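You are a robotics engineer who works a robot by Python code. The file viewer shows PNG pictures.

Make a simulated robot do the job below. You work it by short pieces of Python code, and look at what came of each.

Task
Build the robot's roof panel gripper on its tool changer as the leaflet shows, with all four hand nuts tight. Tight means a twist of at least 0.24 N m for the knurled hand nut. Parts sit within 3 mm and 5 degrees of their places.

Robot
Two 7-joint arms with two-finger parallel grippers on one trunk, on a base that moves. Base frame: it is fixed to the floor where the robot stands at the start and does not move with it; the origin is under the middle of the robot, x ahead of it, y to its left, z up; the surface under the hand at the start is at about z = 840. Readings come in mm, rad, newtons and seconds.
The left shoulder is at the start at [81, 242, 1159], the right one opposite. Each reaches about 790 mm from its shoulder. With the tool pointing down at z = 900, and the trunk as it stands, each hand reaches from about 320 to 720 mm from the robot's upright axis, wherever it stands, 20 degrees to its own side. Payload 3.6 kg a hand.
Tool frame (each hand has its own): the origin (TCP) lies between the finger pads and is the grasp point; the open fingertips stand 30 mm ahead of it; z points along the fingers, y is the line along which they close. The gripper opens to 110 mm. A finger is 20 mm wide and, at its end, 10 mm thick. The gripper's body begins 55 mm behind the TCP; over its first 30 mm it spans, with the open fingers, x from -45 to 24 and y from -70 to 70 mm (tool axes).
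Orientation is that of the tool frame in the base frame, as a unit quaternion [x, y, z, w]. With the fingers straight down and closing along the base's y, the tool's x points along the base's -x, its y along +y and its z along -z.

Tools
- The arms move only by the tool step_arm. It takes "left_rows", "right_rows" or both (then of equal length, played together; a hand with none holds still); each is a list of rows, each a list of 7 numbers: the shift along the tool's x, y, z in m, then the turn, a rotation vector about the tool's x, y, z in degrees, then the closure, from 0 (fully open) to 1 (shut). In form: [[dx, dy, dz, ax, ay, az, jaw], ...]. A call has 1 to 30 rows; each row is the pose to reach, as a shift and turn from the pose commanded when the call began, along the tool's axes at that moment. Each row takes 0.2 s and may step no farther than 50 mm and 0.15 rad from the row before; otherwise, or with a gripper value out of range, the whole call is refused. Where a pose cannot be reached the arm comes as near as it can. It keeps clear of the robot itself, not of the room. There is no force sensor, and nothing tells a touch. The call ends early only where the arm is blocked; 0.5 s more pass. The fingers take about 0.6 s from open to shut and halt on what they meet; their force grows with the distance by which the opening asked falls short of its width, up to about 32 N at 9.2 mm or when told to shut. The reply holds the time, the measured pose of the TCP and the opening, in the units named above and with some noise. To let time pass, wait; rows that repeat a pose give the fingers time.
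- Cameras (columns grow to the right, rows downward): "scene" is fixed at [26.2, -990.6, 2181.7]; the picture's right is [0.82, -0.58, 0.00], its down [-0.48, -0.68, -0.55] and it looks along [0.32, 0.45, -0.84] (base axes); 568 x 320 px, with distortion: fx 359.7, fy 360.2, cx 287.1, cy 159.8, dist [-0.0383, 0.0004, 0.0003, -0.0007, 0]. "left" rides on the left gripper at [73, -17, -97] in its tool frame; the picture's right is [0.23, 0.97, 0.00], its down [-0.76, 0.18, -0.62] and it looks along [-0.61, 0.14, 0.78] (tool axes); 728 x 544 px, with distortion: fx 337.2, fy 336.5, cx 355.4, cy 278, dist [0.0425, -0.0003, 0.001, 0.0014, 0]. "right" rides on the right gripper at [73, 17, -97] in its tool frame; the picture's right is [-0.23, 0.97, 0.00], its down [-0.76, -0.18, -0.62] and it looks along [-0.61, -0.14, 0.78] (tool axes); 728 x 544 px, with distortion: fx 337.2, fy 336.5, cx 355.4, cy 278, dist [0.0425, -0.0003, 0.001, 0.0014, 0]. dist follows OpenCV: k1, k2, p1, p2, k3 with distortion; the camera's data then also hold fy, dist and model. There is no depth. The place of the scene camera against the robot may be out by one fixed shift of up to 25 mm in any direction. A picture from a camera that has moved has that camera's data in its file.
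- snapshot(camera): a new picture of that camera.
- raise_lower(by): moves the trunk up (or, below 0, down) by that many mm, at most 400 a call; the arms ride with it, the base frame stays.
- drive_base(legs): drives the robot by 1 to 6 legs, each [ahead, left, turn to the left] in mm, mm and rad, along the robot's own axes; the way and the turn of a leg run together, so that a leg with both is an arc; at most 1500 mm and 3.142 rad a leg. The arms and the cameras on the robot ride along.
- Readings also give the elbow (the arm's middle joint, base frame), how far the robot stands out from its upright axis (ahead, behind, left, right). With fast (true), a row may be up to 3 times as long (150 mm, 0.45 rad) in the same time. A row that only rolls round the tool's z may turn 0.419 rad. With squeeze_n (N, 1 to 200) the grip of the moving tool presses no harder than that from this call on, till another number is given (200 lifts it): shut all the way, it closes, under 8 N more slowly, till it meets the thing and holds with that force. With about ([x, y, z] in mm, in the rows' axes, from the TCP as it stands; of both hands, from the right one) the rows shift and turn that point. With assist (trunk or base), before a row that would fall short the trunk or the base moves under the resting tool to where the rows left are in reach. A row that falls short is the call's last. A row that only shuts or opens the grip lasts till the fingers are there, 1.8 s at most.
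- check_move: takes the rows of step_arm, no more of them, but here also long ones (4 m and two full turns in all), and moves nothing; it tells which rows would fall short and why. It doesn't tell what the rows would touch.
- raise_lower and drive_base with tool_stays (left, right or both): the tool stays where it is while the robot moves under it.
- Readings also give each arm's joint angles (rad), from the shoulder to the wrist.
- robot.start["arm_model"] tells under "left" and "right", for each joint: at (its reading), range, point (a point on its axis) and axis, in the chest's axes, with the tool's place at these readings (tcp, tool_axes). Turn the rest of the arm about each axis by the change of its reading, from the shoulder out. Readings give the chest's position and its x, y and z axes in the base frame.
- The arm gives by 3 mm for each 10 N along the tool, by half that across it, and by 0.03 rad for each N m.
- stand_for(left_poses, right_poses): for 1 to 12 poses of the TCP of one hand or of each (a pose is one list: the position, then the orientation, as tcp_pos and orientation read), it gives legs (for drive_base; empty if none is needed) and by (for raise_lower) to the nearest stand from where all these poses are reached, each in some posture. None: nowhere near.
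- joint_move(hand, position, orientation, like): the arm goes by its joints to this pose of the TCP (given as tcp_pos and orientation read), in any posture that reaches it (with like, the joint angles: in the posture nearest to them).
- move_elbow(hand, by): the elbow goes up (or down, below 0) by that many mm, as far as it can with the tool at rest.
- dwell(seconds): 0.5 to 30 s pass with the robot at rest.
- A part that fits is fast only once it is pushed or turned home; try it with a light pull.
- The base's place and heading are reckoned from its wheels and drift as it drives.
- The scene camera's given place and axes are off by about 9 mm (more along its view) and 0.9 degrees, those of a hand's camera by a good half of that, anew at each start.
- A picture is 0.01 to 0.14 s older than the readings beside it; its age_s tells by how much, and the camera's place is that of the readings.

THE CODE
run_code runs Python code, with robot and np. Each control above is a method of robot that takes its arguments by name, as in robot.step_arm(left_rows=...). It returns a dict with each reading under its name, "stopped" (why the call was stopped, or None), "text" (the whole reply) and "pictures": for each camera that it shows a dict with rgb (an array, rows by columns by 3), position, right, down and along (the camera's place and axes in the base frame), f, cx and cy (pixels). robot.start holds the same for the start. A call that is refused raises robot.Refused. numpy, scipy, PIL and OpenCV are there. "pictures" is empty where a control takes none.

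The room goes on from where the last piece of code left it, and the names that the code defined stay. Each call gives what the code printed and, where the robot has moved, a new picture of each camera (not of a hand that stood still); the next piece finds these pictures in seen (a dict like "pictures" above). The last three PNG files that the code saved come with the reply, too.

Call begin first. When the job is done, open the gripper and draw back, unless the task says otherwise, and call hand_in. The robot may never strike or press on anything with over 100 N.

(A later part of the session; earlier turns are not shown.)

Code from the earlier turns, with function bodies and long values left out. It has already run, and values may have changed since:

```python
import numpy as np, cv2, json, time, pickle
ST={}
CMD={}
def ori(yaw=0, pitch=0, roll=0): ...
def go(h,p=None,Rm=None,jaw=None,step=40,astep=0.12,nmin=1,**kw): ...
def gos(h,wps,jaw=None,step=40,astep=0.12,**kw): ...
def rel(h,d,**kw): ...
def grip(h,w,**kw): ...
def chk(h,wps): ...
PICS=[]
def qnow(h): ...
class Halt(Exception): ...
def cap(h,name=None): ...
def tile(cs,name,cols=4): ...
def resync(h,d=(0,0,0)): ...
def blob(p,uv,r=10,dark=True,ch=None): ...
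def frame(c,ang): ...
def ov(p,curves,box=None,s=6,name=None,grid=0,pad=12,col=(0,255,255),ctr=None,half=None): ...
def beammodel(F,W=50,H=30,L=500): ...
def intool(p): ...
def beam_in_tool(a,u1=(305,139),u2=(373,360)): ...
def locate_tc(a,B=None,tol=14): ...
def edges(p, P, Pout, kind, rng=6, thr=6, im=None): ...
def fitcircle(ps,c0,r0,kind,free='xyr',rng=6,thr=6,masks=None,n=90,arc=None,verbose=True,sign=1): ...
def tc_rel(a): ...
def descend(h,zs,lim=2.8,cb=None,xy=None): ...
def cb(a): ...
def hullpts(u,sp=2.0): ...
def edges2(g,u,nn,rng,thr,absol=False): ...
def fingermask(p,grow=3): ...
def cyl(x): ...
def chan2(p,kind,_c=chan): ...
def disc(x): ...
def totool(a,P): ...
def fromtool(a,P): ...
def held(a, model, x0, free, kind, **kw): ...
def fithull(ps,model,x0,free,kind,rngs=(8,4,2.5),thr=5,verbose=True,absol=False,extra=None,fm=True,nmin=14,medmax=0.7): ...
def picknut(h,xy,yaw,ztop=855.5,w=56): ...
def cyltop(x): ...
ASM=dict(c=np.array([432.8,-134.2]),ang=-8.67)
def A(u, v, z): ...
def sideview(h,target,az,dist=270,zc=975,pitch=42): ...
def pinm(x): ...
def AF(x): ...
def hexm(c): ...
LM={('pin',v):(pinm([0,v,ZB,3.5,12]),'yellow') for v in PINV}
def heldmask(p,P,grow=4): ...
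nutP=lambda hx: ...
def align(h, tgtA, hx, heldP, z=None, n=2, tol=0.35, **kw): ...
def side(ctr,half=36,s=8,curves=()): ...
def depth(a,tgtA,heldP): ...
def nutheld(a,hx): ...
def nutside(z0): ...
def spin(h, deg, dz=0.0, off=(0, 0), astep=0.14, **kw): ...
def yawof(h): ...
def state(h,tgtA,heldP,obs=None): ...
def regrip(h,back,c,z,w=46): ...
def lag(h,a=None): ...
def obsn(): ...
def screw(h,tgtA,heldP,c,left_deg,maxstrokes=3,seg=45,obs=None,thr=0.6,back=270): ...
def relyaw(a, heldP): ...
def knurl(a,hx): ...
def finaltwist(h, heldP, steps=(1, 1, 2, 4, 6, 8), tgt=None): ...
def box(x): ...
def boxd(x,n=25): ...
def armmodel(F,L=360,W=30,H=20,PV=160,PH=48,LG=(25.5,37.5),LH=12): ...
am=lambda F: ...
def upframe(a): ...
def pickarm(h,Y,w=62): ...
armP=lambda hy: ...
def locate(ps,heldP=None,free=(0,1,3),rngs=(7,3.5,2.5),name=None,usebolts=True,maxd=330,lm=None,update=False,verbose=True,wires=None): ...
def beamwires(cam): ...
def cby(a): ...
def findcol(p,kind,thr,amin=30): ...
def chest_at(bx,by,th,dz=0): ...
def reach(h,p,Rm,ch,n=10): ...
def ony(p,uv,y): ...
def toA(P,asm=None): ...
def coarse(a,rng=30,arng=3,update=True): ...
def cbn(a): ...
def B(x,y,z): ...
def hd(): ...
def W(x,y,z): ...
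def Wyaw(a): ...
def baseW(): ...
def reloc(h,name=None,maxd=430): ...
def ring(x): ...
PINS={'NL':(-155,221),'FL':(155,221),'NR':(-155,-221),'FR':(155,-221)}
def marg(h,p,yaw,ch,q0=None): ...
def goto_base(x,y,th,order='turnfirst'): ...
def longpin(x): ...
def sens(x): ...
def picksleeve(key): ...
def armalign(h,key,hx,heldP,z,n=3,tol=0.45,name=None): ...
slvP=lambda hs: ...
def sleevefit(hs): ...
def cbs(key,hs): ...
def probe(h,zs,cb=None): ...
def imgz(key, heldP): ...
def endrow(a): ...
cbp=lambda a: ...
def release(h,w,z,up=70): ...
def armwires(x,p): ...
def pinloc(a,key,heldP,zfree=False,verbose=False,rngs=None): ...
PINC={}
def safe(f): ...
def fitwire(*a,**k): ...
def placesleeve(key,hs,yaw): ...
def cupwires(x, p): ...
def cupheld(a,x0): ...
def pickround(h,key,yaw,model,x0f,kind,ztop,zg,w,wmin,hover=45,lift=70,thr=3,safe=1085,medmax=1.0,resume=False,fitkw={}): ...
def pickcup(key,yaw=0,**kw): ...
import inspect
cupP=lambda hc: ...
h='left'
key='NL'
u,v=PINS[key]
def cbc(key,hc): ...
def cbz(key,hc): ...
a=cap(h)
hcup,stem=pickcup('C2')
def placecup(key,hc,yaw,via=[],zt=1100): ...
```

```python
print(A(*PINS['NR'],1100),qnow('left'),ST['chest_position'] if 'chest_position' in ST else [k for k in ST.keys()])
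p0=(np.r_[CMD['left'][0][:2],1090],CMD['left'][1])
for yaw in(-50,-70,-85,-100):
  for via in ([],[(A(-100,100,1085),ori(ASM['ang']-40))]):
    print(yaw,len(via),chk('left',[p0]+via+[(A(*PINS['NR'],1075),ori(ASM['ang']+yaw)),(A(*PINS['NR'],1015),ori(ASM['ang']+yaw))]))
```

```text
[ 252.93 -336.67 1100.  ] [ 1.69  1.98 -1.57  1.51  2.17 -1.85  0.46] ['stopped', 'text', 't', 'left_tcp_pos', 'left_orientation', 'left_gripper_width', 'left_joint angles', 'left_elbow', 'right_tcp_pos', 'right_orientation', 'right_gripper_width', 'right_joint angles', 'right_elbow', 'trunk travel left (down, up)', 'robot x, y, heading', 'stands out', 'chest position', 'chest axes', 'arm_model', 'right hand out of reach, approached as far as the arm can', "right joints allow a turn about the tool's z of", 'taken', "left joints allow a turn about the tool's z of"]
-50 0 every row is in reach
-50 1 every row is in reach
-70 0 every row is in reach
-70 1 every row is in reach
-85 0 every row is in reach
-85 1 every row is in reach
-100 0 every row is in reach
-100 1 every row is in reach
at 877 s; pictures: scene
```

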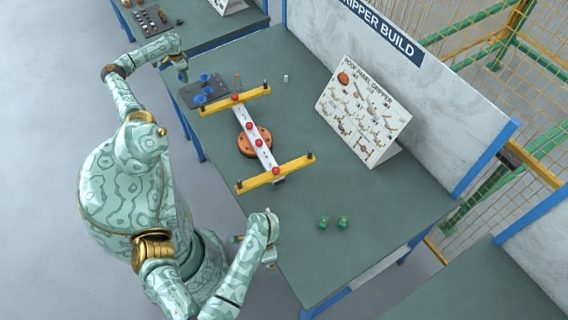

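```python
via=[(A(-100,100,1085),ori(ASM['ang']-40))]
print(chk('left',[(np.r_[CMD['left'][0][:2],1078],CMD['left'][1])]+via+[(A(*PINS['NR'],1078),ori(ASM['ang']-70)),(A(*PINS['NR'],1015),ori(ASM['ang']-70))]))
placecup('NR',hcup,-70,via=via,zt=1078)
```

```text
every row is in reach
[ 1.79  0.34 -1.31  2.04  2.56 -2.26  1.5 ] [366.3, -79.2, 1184.8]
[ -0.13   0.09 -20.17  -0.15  -0.15] [ -0.05   0.01 -51.87]
wire [ 406.57 -364.12  929.8   -10.73  350.     36.     20.  ] n 159 med 0.1
  pin top in tool [ 1.58  2.13 82.43] offset [1.54 2.12]
  pin top in tool [-0.52 -0.84 57.01] offset [-0.57 -0.85]
  pin top in tool [-0.63 -0.44 57.11] offset [-0.68 -0.45]
  pin top in tool [ 0.49 -0.36 57.7 ] offset [ 0.44 -0.37]
1035 lag [-0.13 -1.27  0.23] [ 0.48  0.78 53.35] [ -0.08   0.08 -20.31  -0.34  -0.15]
1032 lag [-0.68 -0.4  -1.19] [ 0.36  0.84 49.42] [ -0.06   0.09 -20.34  -0.4   -0.14]
1030 lag [-0.38  0.06 -0.17] [ 0.61  0.2  48.09] [ -0.07   0.09 -20.31  -0.37  -0.09]
1028 lag [-0.49 -0.41  0.02] [ 0.56  0.25 46.22] [ -0.16   0.07 -20.18   0.33  -0.04]
1025 lag [-0.94 -0.19 -0.3 ] [ 0.45  0.26 43.  ] [ -0.25   0.04 -20.03   0.49  -0.13]
z 1021.0 lag [-0.91 -0.11  0.79] true z 1021.8 w 54.4 (array([-22.67,   2.72, 187.24]), array([ -0.26,   0.04, -20.01,   0.53,  -0.03]))
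z 1018.0 lag [-0.9  -0.18  3.01] true z 1021.0 w 54.4 (array([18.21, -2.03, 16.84]), array([ -0.24,   0.04, -20.03,   0.2 ,   0.04]))
z 1016.0 lag [-1.01 -0.27  4.91] true z 1020.9 w 54.4 (array([15.02, -1.66, 30.03]), array([ -0.18,   0.06, -20.13,   0.12,   0.04]))
z 1021.0 lag [-0.54  0.55  0.71] true z 1021.7 w 54.4 (array([21.79, -2.5 ,  2.15]), array([ -0.19,   0.04, -20.11,   0.01,  -0.04]))
z 1024.0 lag [-0.22 -0.11  1.99] true z 1026.0 w 54.4 (array([ 0.39, -0.26, 96.12]), array([ -0.17,   0.04, -20.12,  -0.12,  -0.07]))
at 891 s; pictures: scene, left, b.png
```

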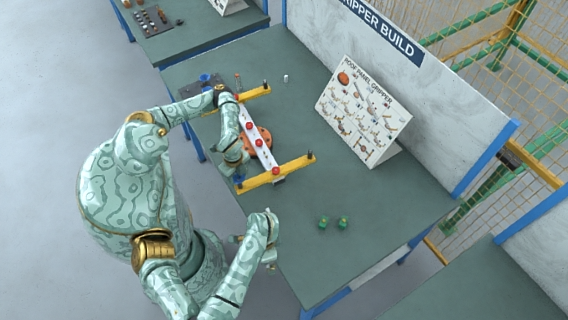

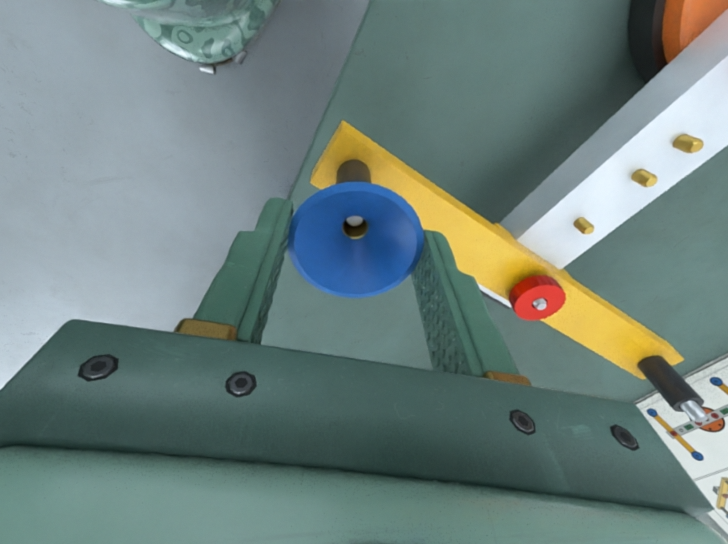

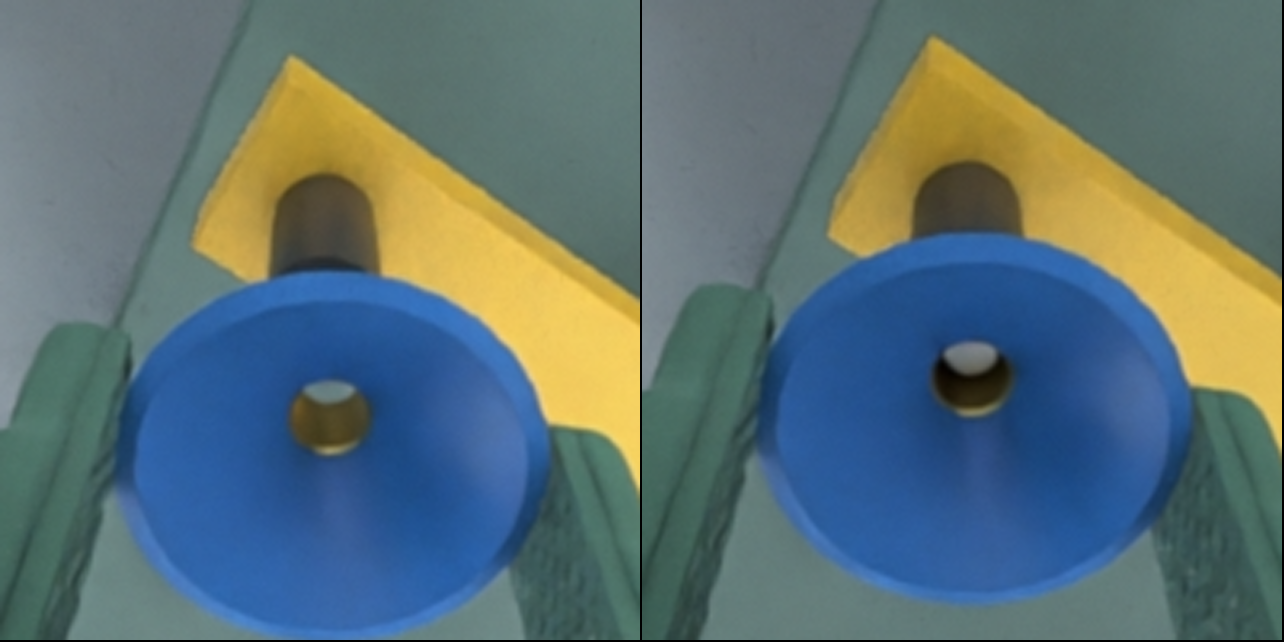

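```python
key='NR';u,v=PINS[key]
probe(h,[1022,1019,1016,1014,1019,1021,1022.5],cb=cbc(key,hcup))
a=cap(h);ov(a,[],ctr=A(u,v,970),half=100,s=4,name='b.png')
```

```text
z 1022.0 lag [-0.33 -0.35  0.77] true z 1022.8 w 54.4 (array([ 0.34, -0.23, 40.7 ]), array([ -0.23,   0.04, -20.02,   0.01,  -0.05]))
z 1019.0 lag [0.07 0.43 1.73] true z 1020.7 w 54.4 (array([ 0.56, -0.38, 38.34]), array([ -0.19,   0.04, -20.09,  -0.01,  -0.02]))
z 1016.0 lag [-0.05  0.82  4.36] true z 1020.4 w 54.4 (array([ 0.9 , -0.33, 37.07]), array([ -0.23,   0.03, -20.02,   0.09,   0.03]))
z 1014.0 lag [-0.11  0.78  6.25] true z 1020.2 w 54.4 (array([ 1.16, -0.35, 36.32]), array([ -0.22,   0.04, -20.06,   0.15,   0.01]))
z 1019.0 lag [0.15 0.65 1.46] true z 1020.5 w 54.4 (array([ 0.81, -0.38, 38.16]), array([ -0.26,   0.02, -19.98,   0.24,   0.04]))
z 1021.0 lag [-0.4   0.83  0.19] true z 1021.2 w 54.4 (array([ 0.48,  0.19, 39.33]), array([ -0.24,   0.04, -20.02,   0.2 ,   0.06]))
z 1022.5 lag [-0.18 -0.64 -0.55] true z 1022.0 w 54.4 (array([ 0.38,  0.28, 40.34]), array([ -0.25,   0.03, -20.  ,   0.22,   0.05]))
at 894 s; pictures: scene, left, b.png
```

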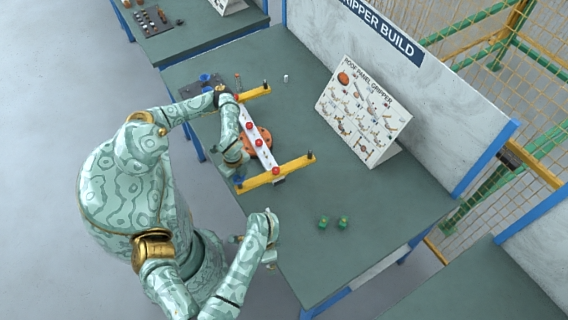

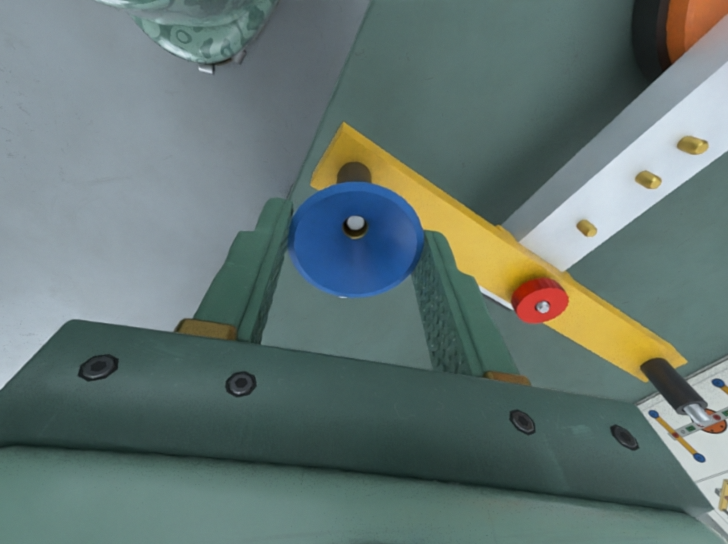

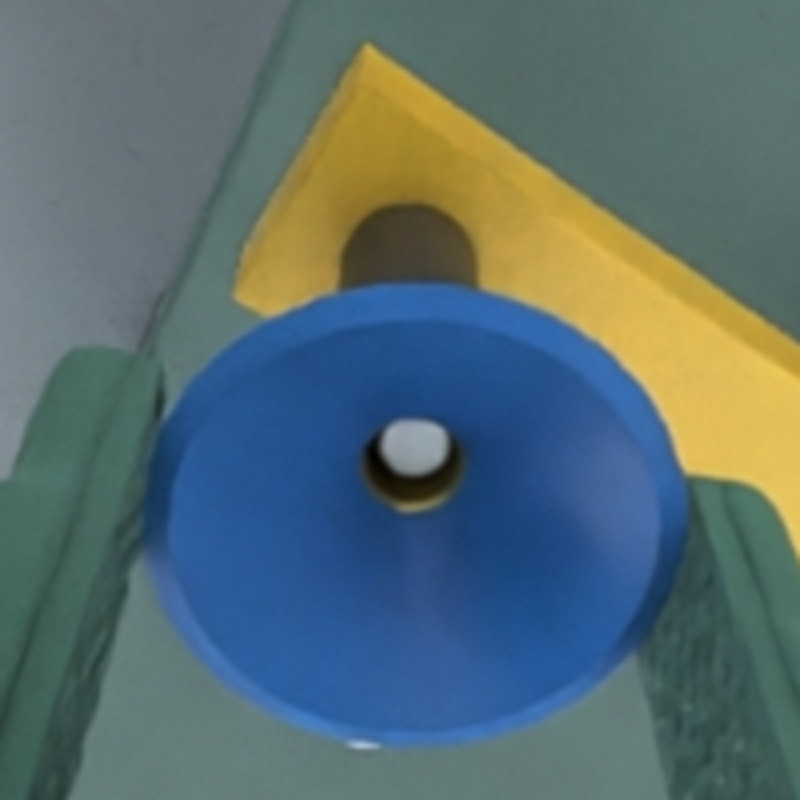

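```python
ims=[]
def cbi(hc):
    def f(a):
        q=upframe(a);ims.append(ov(q,[],ctr=[hc[0],hc[1],hc[2]-16],half=22,s=7))
        return cupheld(a,hc)[0], a['tool'][0]
    return f
probe(h,[1019,1015,1011.5,1017,1021,1023,1024.5],cb=cbi(hcup))
tile(ims,'b.png',4)
```

```text
z 1019.0 lag [-0.52 -1.12  1.04] true z 1020.0 w 54.4 (array([ -0.2 ,   0.05, -20.08,   0.09,   0.02]), array([ 253.56, -336.7 , 1019.69]))
z 1015.0 lag [-0.73 -1.12  4.86] true z 1019.9 w 54.4 (array([ -0.23,   0.04, -20.02,   0.17,   0.04]), array([ 253.43, -336.7 , 1018.2 ]))
z 1011.5 lag [-0.51 -1.04  8.96] true z 1020.5 w 54.4 (array([ -0.2 ,   0.06, -20.07,   0.23,  -0.05]), array([ 253.57, -336.65, 1017.42]))
z 1017.0 lag [-0.6  -1.2   3.84] true z 1020.8 w 54.4 (array([ -0.21,   0.06, -20.01,   0.29,   0.01]), array([ 253.51, -336.76, 1019.54]))
z 1021.0 lag [-0.64 -1.13  0.03] true z 1021.0 w 54.4 (array([ -0.24,   0.05, -19.96,   0.3 ,  -0.03]), array([ 253.48, -336.71, 1021.02]))
z 1023.0 lag [-0.18 -0.57 -0.6 ] true z 1022.4 w 54.4 (array([ -0.23,   0.05, -19.99,   0.28,   0.  ]), array([ 253.79, -336.34, 1022.61]))
z 1024.5 lag [-0.56  0.2  -0.13] true z 1024.4 w 54.4 (array([ -0.24,   0.04, -19.95,   0.29,  -0.03]), array([ 253.54, -335.83, 1024.41]))
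at 897 s; pictures: scene, b.png
```

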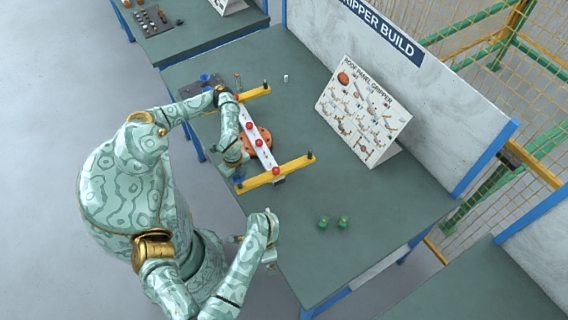

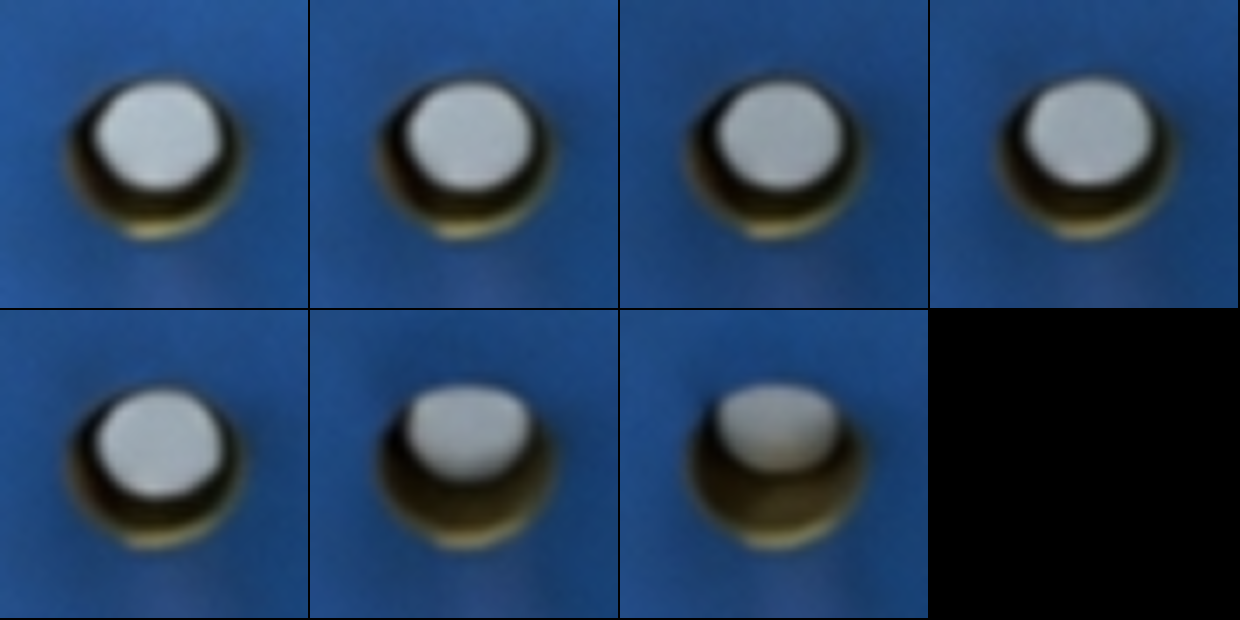

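```python
print(type(PICS),len(PICS))
ks=list(PICS.keys()) if isinstance(PICS,dict) else list(range(len(PICS)))
for k in ks[-62:]:
    p=PICS[k];print(k,p['cam'],np.round(p.get('t',0),1),np.round(p['position'],0),end=' | ')
print(PICS[ks[-1]].keys())
import os;print([f for f in os.listdir('.') if f.endswith('png')])
```

```text
<class 'list'> 539
477 left 0 [275. 238. 994.] | 478 left 0 [275. 238. 994.] | 479 left 0 [276. 235. 994.] | 480 left 0 [276. 235. 994.] | 481 left 0 [ 276.  234. 1064.] | 482 left 0 [ 276.  234. 1064.] | 483 left 0 [ 268.  131. 1163.] | 484 left 0 [ 268.  131. 1163.] | 485 left 0 [ 266.  134. 1136.] | 486 left 0 [ 266.  133. 1136.] | 487 left 0 [ 267.  133. 1132.] | 488 left 0 [ 266.  133. 1130.] | 489 left 0 [ 266.  134. 1127.] | 490 left 0 [ 267.  133. 1125.] | 491 left 0 [ 267.  133. 1124.] | 492 left 0 [ 267.  133. 1124.] | 493 left 0 [ 266.  134. 1121.] | 494 left 0 [ 266.  133. 1120.] | 495 left 0 [ 266.  133. 1118.] | 496 left 0 [ 267.  132. 1118.] | 497 left 0 [ 266.  132. 1118.] | 498 left 0 [ 266.  132. 1118.] | 499 left 0 [ 266.  132. 1119.] | 500 left 0 [ 267.  132. 1119.] | 501 left 0 [ 267.  132. 1119.] | 502 left 0 [ 266.  131. 1193.] | 503 left 0 [ 281.  316. 1045.] | 504 left 0 [280. 312. 994.] | 505 left 0 [282. 311. 994.] | 506 left 0 [ 280.  312. 1064.] | 507 left 0 [ 280.  312. 1064.] | 508 left 0 [ 223. -268. 1160.] | 509 left 0 [ 223. -268. 1160.] | 510 left 0 [ 225. -265. 1136.] | 511 left 0 [ 224. -266. 1136.] | 512 left 0 [ 224. -266. 1137.] | 513 left 0 [ 225. -268. 1133.] | 514 left 0 [ 223. -267. 1128.] | 515 left 0 [ 224. -266. 1127.] | 516 left 0 [ 223. -267. 1125.] | 517 left 0 [ 223. -266. 1122.] | 518 left 0 [ 224. -267. 1119.] | 519 left 0 [ 223. -267. 1117.] | 520 left 0 [ 223. -267. 1117.] | 521 left 0 [ 224.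 -266. 1118.] | 522 left 0 [ 225. -266. 1122.] | 523 left 0 [ 225. -266. 1122.] | 524 left 0 [ 224. -266. 1120.] | 525 left 0 [ 225. -266. 1118.] | 526 left 0 [ 224. -266. 1117.] | 527 left 0 [ 224. -266. 1117.] | 528 left 0 [ 225. -266. 1118.] | 529 left 0 [ 224. -266. 1119.] | 530 left 0 [ 224. -266. 1120.] | 531 left 0 [ 224. -266. 1120.] | 532 left 0 [ 224. -267. 1116.] | 533 left 0 [ 224. -266. 1116.] | 534 left 0 [ 224. -266. 1117.] | 535 left 0 [ 224. -266. 1118.] | 536 left 0 [ 224. -266. 1118.] | 537 left 0 [ 224. -266. 1119.] | 538 left 0 [ 224. -266. 1122.] | dict_keys(['position', 'right', 'down', 'along', 'f', 'cx', 'cy', 'fy', 'dist', 'model', 'age_s', 'rgb', 'cam', 'tcp', 'cmd', 'w', 'base', 'id'])
['s0.png', 'a.png', 's2.png', 's1.png', 'scene_big.png', 'b.png']
at 897 s; pictures: none, as the robot has not moved
```

```python
def cr(k,box,s): 
    x0,y0,x1,y1=box;return cv2.resize(np.ascontiguousarray(PICS[k]['rgb'][y0:y1,x0:x1]),None,fx=s,fy=s,interpolation=cv2.INTER_CUBIC)
tile([cr(k,(335,205,375,245),8) for k in(493,494,495,496,497,500,518,519,520,532,533,535)],'a.png',6)
tile([cr(483,(620,80,728,188),5),cr(497,(620,95,728,203),5),cr(507,(160,200,268,308),5)],'b.png',3)
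```

```text
at 897 s; pictures: a.png, b.png
```

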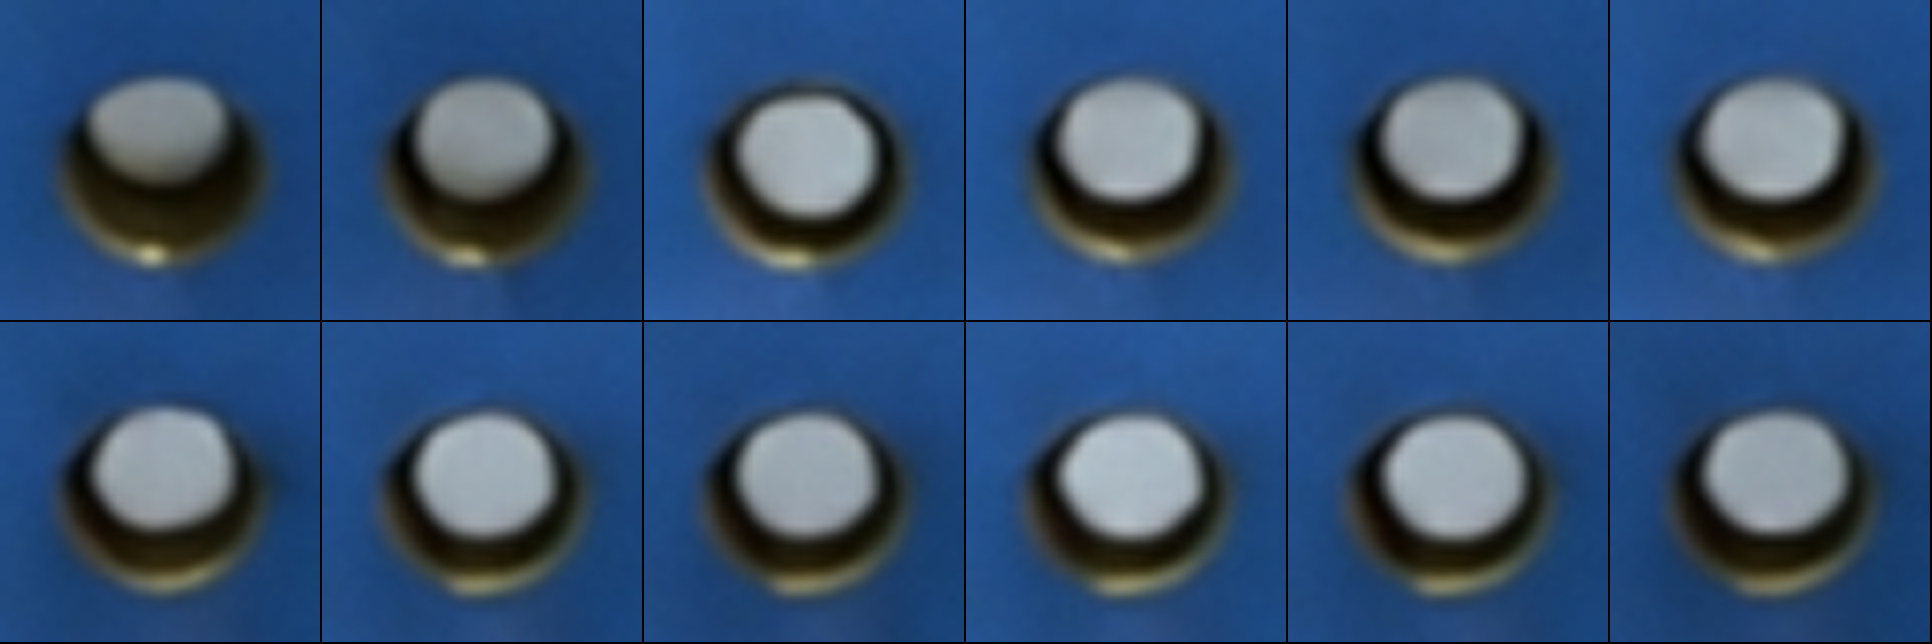

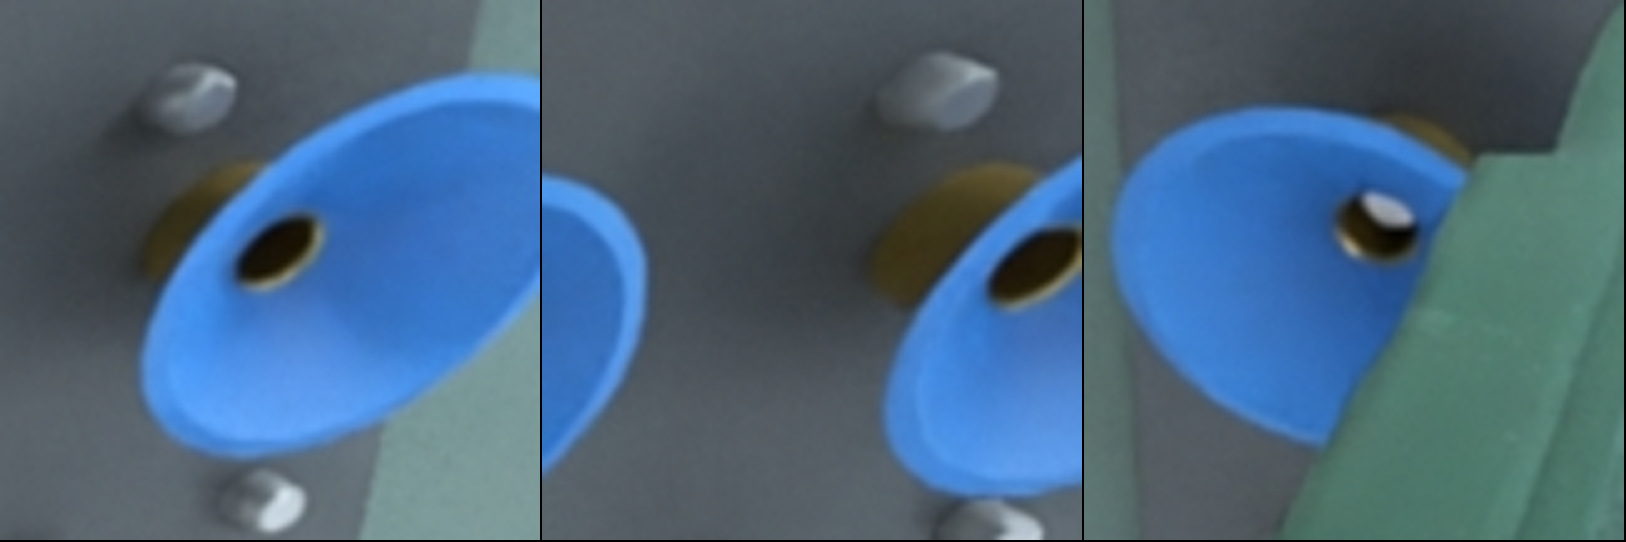

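```python
ims=[]
p0=CMD[h][0].copy();R0=CMD[h][1]
probe(h,[1021,1016],cb=cbi(hcup))
for dx,dy in[(1.5,0),(-1.5,0),(0,1.5),(0,-1.5),(0,0)]:
    p=p0+R0.apply([dx,dy,0]);p[2]=1016
    go(h,p,verbose=False,step=10);a=cap(h);e,er=lag(h,a);print(dx,dy,R0.inv().apply(e),er,cbi(hcup)(a))
probe(h,[1021,1023.5],cb=cbi(hcup))
tile(ims,'b.png',5)
```

```text
z 1021.0 lag [-0.71  0.31 -0.57] true z 1020.4 w 54.4 (array([ -0.14,   0.07, -20.09,  -0.62,  -0.1 ]), array([ 253.44, -335.76, 1020.63]))
z 1016.0 lag [-0.78 -0.27  4.91] true z 1020.9 w 54.4 (array([ -0.19,   0.04, -20.  ,  -0.2 ,  -0.  ]), array([ 253.39, -336.14, 1019.24]))
1.5 0 [-0.89 -0.83 -4.39] [-0.16 -0.27  0.13] (array([ -0.16,   0.06, -20.06,  -0.24,  -0.02]), array([ 253.22, -335.15, 1018.9 ]))
-1.5 0 [ 0.57 -0.37 -4.17] [ 0.07 -0.07  0.14] (array([ -0.21,   0.05, -19.98,   0.35,  -0.02]), array([ 253.85, -337.11, 1018.75]))
0 1.5 [-0.78 -1.7  -4.14] [-0.09 -0.01  0.05] (array([ -0.19,   0.06, -20.01,   0.32,  -0.03]), array([ 254.36, -336.41, 1018.74]))
0 -1.5 [-0.43  0.69 -3.8 ] [-0.03 -0.28  0.14] (array([ -0.17,   0.07, -20.06,   0.29,  -0.02]), array([ 252.92, -336.41, 1018.51]))
0 0 [-0.33 -0.75 -3.82] [-0.06 -0.28  0.14] (array([ -0.2 ,   0.06, -19.99,   0.33,  -0.02]), array([ 253.46, -336.26, 1018.52]))
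z 1021.0 lag [-0.59 -0.82 -0.18] true z 1020.8 w 54.4 (array([ -0.21,   0.05, -19.98,   0.25,   0.02]), array([ 253.52, -336.5 , 1020.88]))
z 1023.5 lag [ 0.5   0.31 -0.44] true z 1023.1 w 54.4 (array([ -0.23,   0.04, -19.94,   0.24,  -0.03]), array([ 254.24, -335.76, 1023.21]))
at 902 s; pictures: scene, b.png
```

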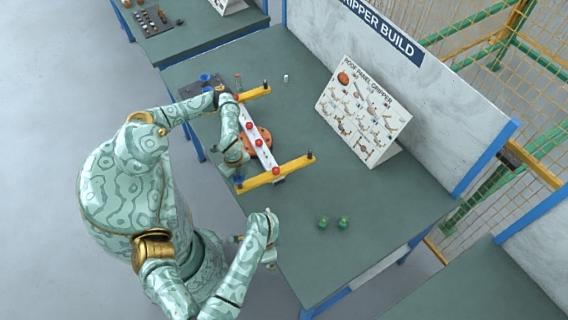

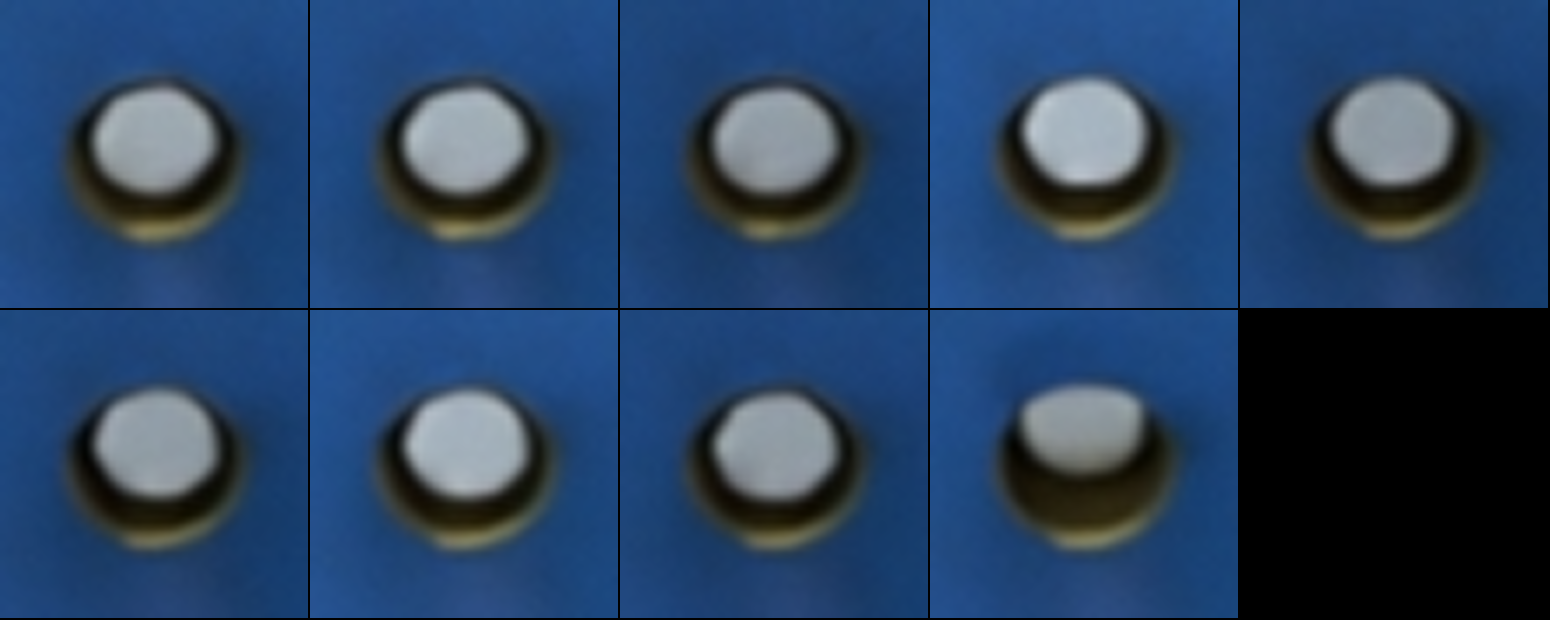

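```python
ims=[]
probe(h,[1020,1014,1010,1007],cb=cbi(hcup))
robot.dwell(seconds=1.0)
probe(h,[1014,1020,1023.5],cb=cbi(hcup))
tile(ims,'b.png',4)
```

```text
z 1020.0 lag [ 0.16 -0.55  0.02] true z 1020.0 w 54.4 (array([ -0.18,   0.06, -20.03,   0.17,  -0.01]), array([ 254.02, -336.33, 1020.02]))
z 1014.0 lag [-0.94  0.06  6.04] true z 1020.0 w 54.4 (array([ -0.2 ,   0.06, -19.98,   0.17,   0.01]), array([ 253.29, -335.93, 1017.99]))
z 1010.0 lag [-1.11 -0.75  8.7 ] true z 1018.7 w 54.5 (array([ -0.24,   0.05, -19.12,   0.29,   0.01]), array([ 253.17, -336.46, 1015.74]))
z 1007.0 lag [-1.07 -0.31  9.71] true z 1016.7 w 54.5 (array([ -0.44,   0.03, -15.9 ,   0.35,  -0.08]), array([ 253.2 , -336.17, 1013.41]))
z 1014.0 lag [-0.25  0.11  3.  ] true z 1017.0 w 54.5 (array([ -0.37,   0.05, -15.95,  -0.11,  -0.12]), array([ 253.74, -335.89, 1015.98]))
z 1020.0 lag [-0.59  0.63  0.13] true z 1020.1 w 54.5 (array([ -0.42,   0.05, -15.81,  -0.38,  -0.1 ]), array([ 253.52, -335.55, 1020.09]))
z 1023.5 lag [-0.14 -0.16  0.51] true z 1024.0 w 54.5 (array([ -0.36,   0.07, -15.91,  -0.58,  -0.21]), array([ 253.81, -336.07, 1023.84]))
at 906 s; pictures: scene, b.png
```

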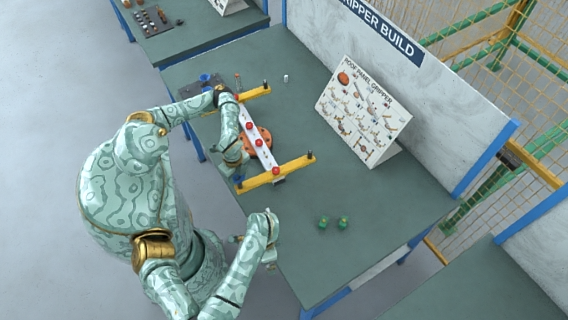

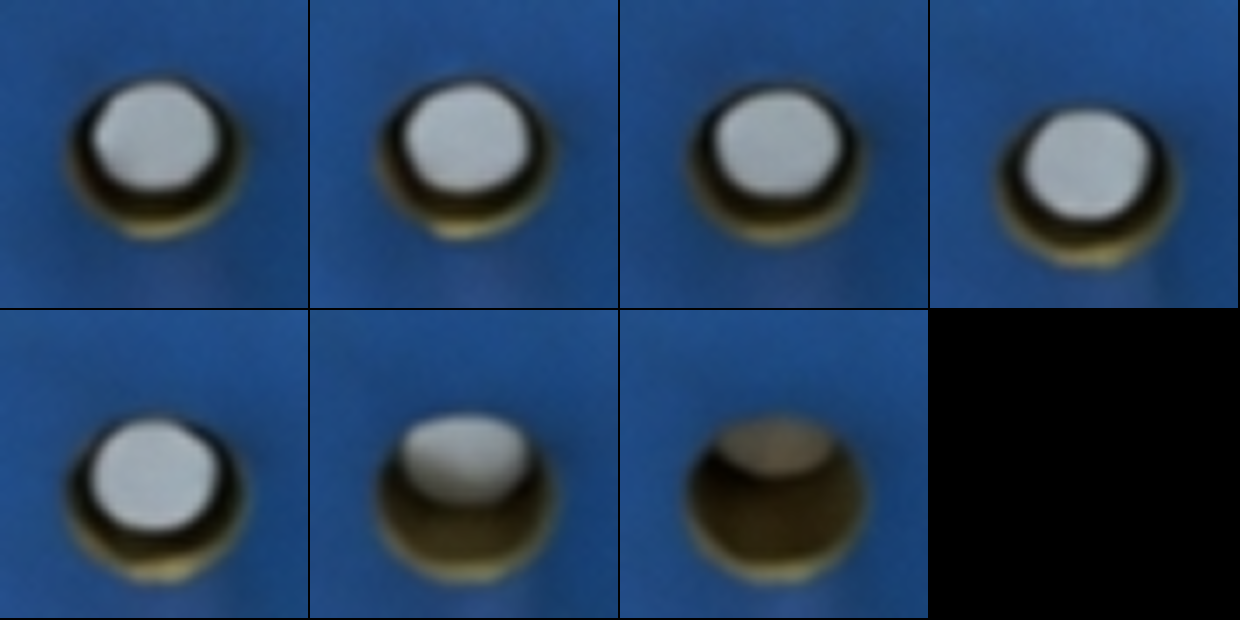

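```python
hcup,stem,_=cupheld(cap(h),[-.36,.07,-15.9,0,0]);print(hcup,stem)
probe(h,[1019,1016,1013])
p0=CMD[h][0].copy();y0=yawof(CMD[h][1]) if True else 0
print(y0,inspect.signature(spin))
for k in range(1,16):
    go(h,p0,ori(ASM['ang']-70-4*k),verbose=False);a=cap(h);e,er=lag(h,a);print(4*k,e,er,round(qnow(h)[6],2))
    if abs(er[2])>1.3: print('resists');break
```

```text
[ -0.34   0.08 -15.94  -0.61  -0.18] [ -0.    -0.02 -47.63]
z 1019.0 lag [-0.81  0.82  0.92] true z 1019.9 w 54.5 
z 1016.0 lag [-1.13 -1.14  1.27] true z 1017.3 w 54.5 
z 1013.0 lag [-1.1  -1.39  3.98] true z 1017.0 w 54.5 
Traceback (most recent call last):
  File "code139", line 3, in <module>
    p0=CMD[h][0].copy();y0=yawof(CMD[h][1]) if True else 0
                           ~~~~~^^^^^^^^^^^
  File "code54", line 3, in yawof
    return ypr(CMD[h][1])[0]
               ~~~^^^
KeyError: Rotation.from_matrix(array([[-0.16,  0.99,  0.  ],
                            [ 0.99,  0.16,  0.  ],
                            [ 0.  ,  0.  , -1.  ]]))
at 908 s; pictures: scene, left
```

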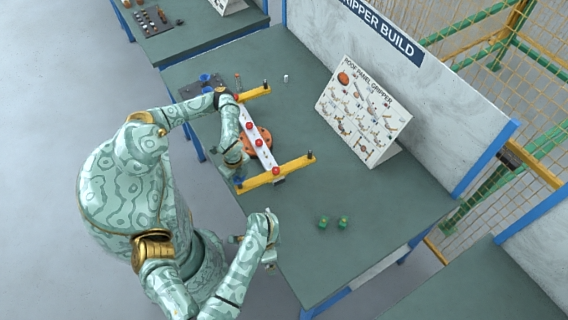

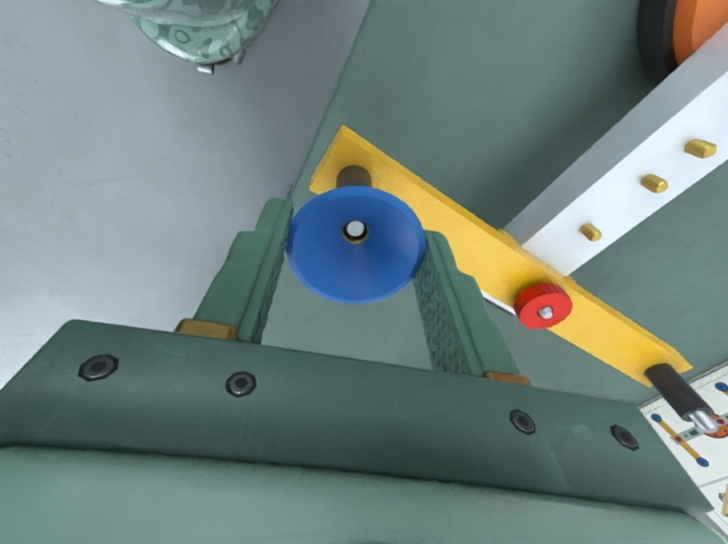

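```python
ims=[]
probe(h,[1011.5,1017,1019,1020],cb=cbi(hcup))
tile(ims,'b.png',4)
```

```text
z 1011.5 lag [-1.1  -1.42  5.42] true z 1016.9 w 54.5 (array([ -0.37,   0.06, -15.93,  -0.15,  -0.09]), array([ 253.18, -336.9 , 1015.08]))
z 1017.0 lag [-0.81 -1.49  0.48] true z 1017.5 w 54.5 (array([ -0.39,   0.05, -15.89,  -0.09,  -0.1 ]), array([ 253.37, -336.95, 1017.31]))
z 1019.0 lag [-0.81 -1.42 -1.46] true z 1017.5 w 54.5 (array([ -0.4 ,   0.05, -15.88,  -0.14,  -0.09]), array([ 253.37, -336.9 , 1018.04]))
z 1020.0 lag [-0.74 -1.36 -2.42] true z 1017.6 w 54.5 (array([ -0.41,   0.05, -15.84,  -0.12,  -0.09]), array([ 253.42, -336.86, 1018.4 ]))
at 910 s; pictures: scene, b.png
```

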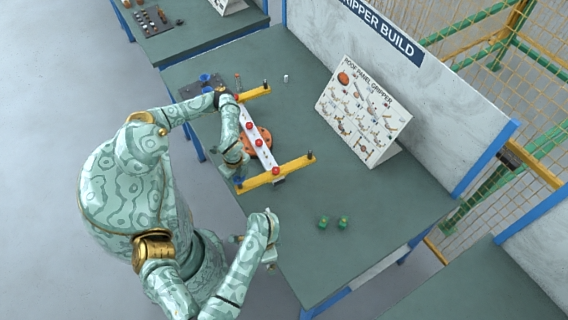

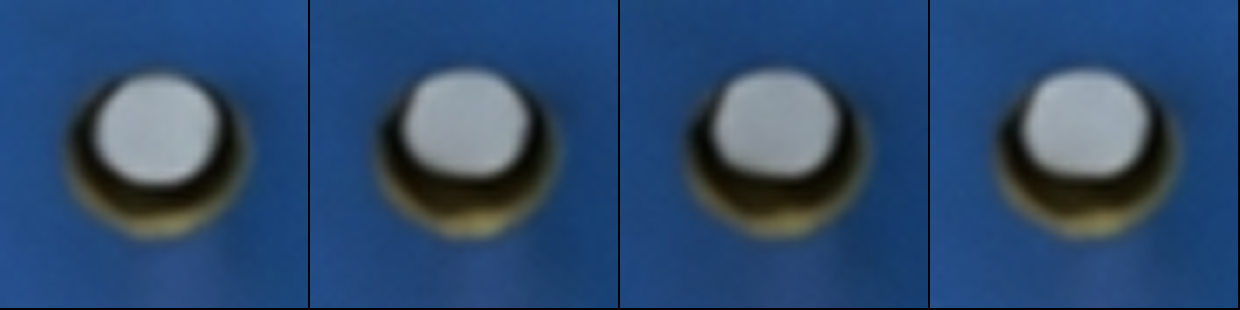

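```python
probe(h,[1017.5],cb=cbi(hcup))
grip(h,70,verbose=False);rel(h,[0,0,62],step=20);a=cap(h);ov(a,[],ctr=A(u,v,980),half=90,s=3.5,name='b.png')
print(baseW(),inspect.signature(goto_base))
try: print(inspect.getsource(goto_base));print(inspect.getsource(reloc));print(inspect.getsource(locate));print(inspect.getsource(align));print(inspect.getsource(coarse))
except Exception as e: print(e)
print(LM)
```

```text
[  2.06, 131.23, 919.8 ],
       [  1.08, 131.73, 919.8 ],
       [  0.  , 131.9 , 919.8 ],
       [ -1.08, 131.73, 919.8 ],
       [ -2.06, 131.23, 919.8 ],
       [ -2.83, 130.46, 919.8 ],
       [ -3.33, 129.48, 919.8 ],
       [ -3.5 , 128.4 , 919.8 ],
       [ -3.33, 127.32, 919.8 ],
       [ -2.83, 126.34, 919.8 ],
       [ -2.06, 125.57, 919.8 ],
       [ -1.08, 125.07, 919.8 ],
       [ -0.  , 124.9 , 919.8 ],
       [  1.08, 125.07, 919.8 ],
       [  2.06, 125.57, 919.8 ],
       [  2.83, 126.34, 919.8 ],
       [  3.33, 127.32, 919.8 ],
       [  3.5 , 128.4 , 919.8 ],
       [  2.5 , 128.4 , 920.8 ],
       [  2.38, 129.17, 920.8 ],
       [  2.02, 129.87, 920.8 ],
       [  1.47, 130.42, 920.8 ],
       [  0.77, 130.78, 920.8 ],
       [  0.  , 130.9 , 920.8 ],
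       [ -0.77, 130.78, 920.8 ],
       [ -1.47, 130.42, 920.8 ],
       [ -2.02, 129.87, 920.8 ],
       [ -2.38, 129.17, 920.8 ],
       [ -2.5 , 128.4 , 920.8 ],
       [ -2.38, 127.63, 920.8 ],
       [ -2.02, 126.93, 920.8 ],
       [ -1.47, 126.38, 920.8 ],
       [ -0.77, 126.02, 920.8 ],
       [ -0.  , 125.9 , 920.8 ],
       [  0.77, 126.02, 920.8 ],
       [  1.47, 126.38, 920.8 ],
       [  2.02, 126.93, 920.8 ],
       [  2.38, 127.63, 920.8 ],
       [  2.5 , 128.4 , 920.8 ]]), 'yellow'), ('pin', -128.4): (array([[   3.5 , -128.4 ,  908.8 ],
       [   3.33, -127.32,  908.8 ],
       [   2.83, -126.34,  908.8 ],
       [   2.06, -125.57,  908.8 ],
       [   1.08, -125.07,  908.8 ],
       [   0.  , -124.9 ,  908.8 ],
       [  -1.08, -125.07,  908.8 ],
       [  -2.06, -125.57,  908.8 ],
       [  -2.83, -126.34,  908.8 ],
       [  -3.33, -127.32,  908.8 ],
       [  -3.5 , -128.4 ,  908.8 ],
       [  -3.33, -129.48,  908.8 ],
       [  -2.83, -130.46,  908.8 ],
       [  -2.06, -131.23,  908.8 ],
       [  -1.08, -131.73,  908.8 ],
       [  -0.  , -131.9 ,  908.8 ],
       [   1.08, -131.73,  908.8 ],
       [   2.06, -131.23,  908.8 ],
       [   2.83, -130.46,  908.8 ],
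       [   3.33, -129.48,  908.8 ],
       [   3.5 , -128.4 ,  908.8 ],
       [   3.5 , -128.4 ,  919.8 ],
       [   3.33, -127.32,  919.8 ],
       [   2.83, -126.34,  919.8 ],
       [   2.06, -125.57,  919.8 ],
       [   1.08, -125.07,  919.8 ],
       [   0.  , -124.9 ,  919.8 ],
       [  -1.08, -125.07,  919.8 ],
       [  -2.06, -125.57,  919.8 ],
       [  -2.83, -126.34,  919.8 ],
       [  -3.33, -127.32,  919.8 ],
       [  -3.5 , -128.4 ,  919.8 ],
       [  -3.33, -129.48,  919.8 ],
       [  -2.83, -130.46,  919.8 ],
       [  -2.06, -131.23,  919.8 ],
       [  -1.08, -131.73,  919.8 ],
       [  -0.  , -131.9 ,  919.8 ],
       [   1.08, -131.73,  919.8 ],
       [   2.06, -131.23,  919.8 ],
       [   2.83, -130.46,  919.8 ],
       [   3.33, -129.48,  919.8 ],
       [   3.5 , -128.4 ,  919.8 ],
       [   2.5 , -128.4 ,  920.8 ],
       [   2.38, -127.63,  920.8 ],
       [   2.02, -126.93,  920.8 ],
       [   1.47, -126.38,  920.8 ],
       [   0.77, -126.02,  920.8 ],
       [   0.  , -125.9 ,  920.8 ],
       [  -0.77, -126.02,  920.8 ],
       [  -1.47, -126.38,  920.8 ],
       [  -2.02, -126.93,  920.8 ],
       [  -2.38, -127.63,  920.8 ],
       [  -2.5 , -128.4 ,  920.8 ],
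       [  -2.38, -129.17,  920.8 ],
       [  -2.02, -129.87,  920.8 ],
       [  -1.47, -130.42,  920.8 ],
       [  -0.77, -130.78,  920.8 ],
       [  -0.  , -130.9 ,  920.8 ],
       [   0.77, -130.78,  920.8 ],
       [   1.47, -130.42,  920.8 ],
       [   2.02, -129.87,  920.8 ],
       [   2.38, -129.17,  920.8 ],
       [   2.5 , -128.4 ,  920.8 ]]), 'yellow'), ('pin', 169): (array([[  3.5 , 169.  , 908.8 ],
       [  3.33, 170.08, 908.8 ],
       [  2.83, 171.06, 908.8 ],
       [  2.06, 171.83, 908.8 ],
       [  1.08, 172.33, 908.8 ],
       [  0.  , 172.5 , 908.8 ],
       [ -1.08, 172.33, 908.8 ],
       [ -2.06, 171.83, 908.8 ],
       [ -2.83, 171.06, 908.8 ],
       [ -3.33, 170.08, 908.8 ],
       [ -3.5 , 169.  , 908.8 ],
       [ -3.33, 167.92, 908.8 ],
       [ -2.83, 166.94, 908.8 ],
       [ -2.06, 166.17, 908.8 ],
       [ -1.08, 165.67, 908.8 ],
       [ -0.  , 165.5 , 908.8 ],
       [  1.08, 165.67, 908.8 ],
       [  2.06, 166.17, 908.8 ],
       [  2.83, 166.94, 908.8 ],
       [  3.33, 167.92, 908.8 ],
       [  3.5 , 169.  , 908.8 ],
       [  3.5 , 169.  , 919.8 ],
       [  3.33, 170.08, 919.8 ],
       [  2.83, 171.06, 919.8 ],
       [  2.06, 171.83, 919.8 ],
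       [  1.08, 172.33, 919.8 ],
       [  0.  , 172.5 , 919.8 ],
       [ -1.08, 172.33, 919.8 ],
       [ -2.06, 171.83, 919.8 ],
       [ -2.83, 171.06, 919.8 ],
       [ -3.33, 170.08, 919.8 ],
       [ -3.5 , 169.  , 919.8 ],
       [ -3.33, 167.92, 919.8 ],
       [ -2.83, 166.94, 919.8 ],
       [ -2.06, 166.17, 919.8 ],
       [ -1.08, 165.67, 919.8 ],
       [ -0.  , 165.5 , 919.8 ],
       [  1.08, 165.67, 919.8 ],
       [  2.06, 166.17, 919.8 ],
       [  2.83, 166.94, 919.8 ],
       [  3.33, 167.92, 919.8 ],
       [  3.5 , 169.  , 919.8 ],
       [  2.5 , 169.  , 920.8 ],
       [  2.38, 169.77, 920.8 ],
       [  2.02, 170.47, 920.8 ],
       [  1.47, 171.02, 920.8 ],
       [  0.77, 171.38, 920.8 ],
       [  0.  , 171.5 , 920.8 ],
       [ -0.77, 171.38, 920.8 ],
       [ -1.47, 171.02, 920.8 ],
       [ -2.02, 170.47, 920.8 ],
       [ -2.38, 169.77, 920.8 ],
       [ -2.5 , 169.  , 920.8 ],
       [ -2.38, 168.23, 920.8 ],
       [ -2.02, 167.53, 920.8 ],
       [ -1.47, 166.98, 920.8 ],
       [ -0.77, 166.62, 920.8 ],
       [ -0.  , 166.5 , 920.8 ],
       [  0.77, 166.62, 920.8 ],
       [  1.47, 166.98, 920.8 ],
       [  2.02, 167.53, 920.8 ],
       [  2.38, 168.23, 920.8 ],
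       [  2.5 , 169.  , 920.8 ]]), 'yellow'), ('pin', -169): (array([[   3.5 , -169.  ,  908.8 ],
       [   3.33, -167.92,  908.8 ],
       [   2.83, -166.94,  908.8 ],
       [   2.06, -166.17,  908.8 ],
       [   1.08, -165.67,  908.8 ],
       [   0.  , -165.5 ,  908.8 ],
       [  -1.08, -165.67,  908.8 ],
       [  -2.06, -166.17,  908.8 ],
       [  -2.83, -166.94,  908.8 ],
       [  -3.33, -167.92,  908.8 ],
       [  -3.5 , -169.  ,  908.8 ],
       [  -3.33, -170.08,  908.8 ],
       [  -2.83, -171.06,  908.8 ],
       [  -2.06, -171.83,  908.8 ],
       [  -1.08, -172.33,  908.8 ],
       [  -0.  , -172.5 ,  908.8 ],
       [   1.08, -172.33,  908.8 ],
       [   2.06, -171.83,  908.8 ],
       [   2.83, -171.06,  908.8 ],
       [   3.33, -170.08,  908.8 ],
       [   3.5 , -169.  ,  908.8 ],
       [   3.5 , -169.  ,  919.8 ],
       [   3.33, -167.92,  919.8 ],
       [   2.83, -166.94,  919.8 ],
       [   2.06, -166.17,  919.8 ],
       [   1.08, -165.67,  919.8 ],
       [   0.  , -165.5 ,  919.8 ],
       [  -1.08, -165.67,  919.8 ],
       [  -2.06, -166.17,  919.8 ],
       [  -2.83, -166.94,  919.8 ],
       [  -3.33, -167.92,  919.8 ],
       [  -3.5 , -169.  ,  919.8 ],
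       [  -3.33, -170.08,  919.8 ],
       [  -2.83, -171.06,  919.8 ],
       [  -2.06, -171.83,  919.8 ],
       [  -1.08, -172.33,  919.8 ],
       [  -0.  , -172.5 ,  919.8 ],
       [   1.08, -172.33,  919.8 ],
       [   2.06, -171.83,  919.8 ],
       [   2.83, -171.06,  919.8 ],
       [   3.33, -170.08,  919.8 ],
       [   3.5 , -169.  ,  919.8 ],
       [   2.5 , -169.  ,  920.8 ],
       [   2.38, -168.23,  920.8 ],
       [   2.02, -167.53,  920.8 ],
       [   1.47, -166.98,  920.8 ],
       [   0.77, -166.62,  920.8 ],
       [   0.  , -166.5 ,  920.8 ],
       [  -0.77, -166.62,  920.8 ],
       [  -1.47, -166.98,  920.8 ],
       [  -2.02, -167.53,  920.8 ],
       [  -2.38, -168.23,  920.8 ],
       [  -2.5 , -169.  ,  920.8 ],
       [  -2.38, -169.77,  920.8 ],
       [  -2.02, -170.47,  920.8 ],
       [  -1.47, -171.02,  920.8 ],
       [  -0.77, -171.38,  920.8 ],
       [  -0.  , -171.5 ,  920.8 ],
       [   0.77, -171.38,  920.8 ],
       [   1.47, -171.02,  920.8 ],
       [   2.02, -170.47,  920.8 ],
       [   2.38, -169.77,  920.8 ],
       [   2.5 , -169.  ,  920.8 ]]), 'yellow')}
at 912 s; pictures: scene, left, b.png
```

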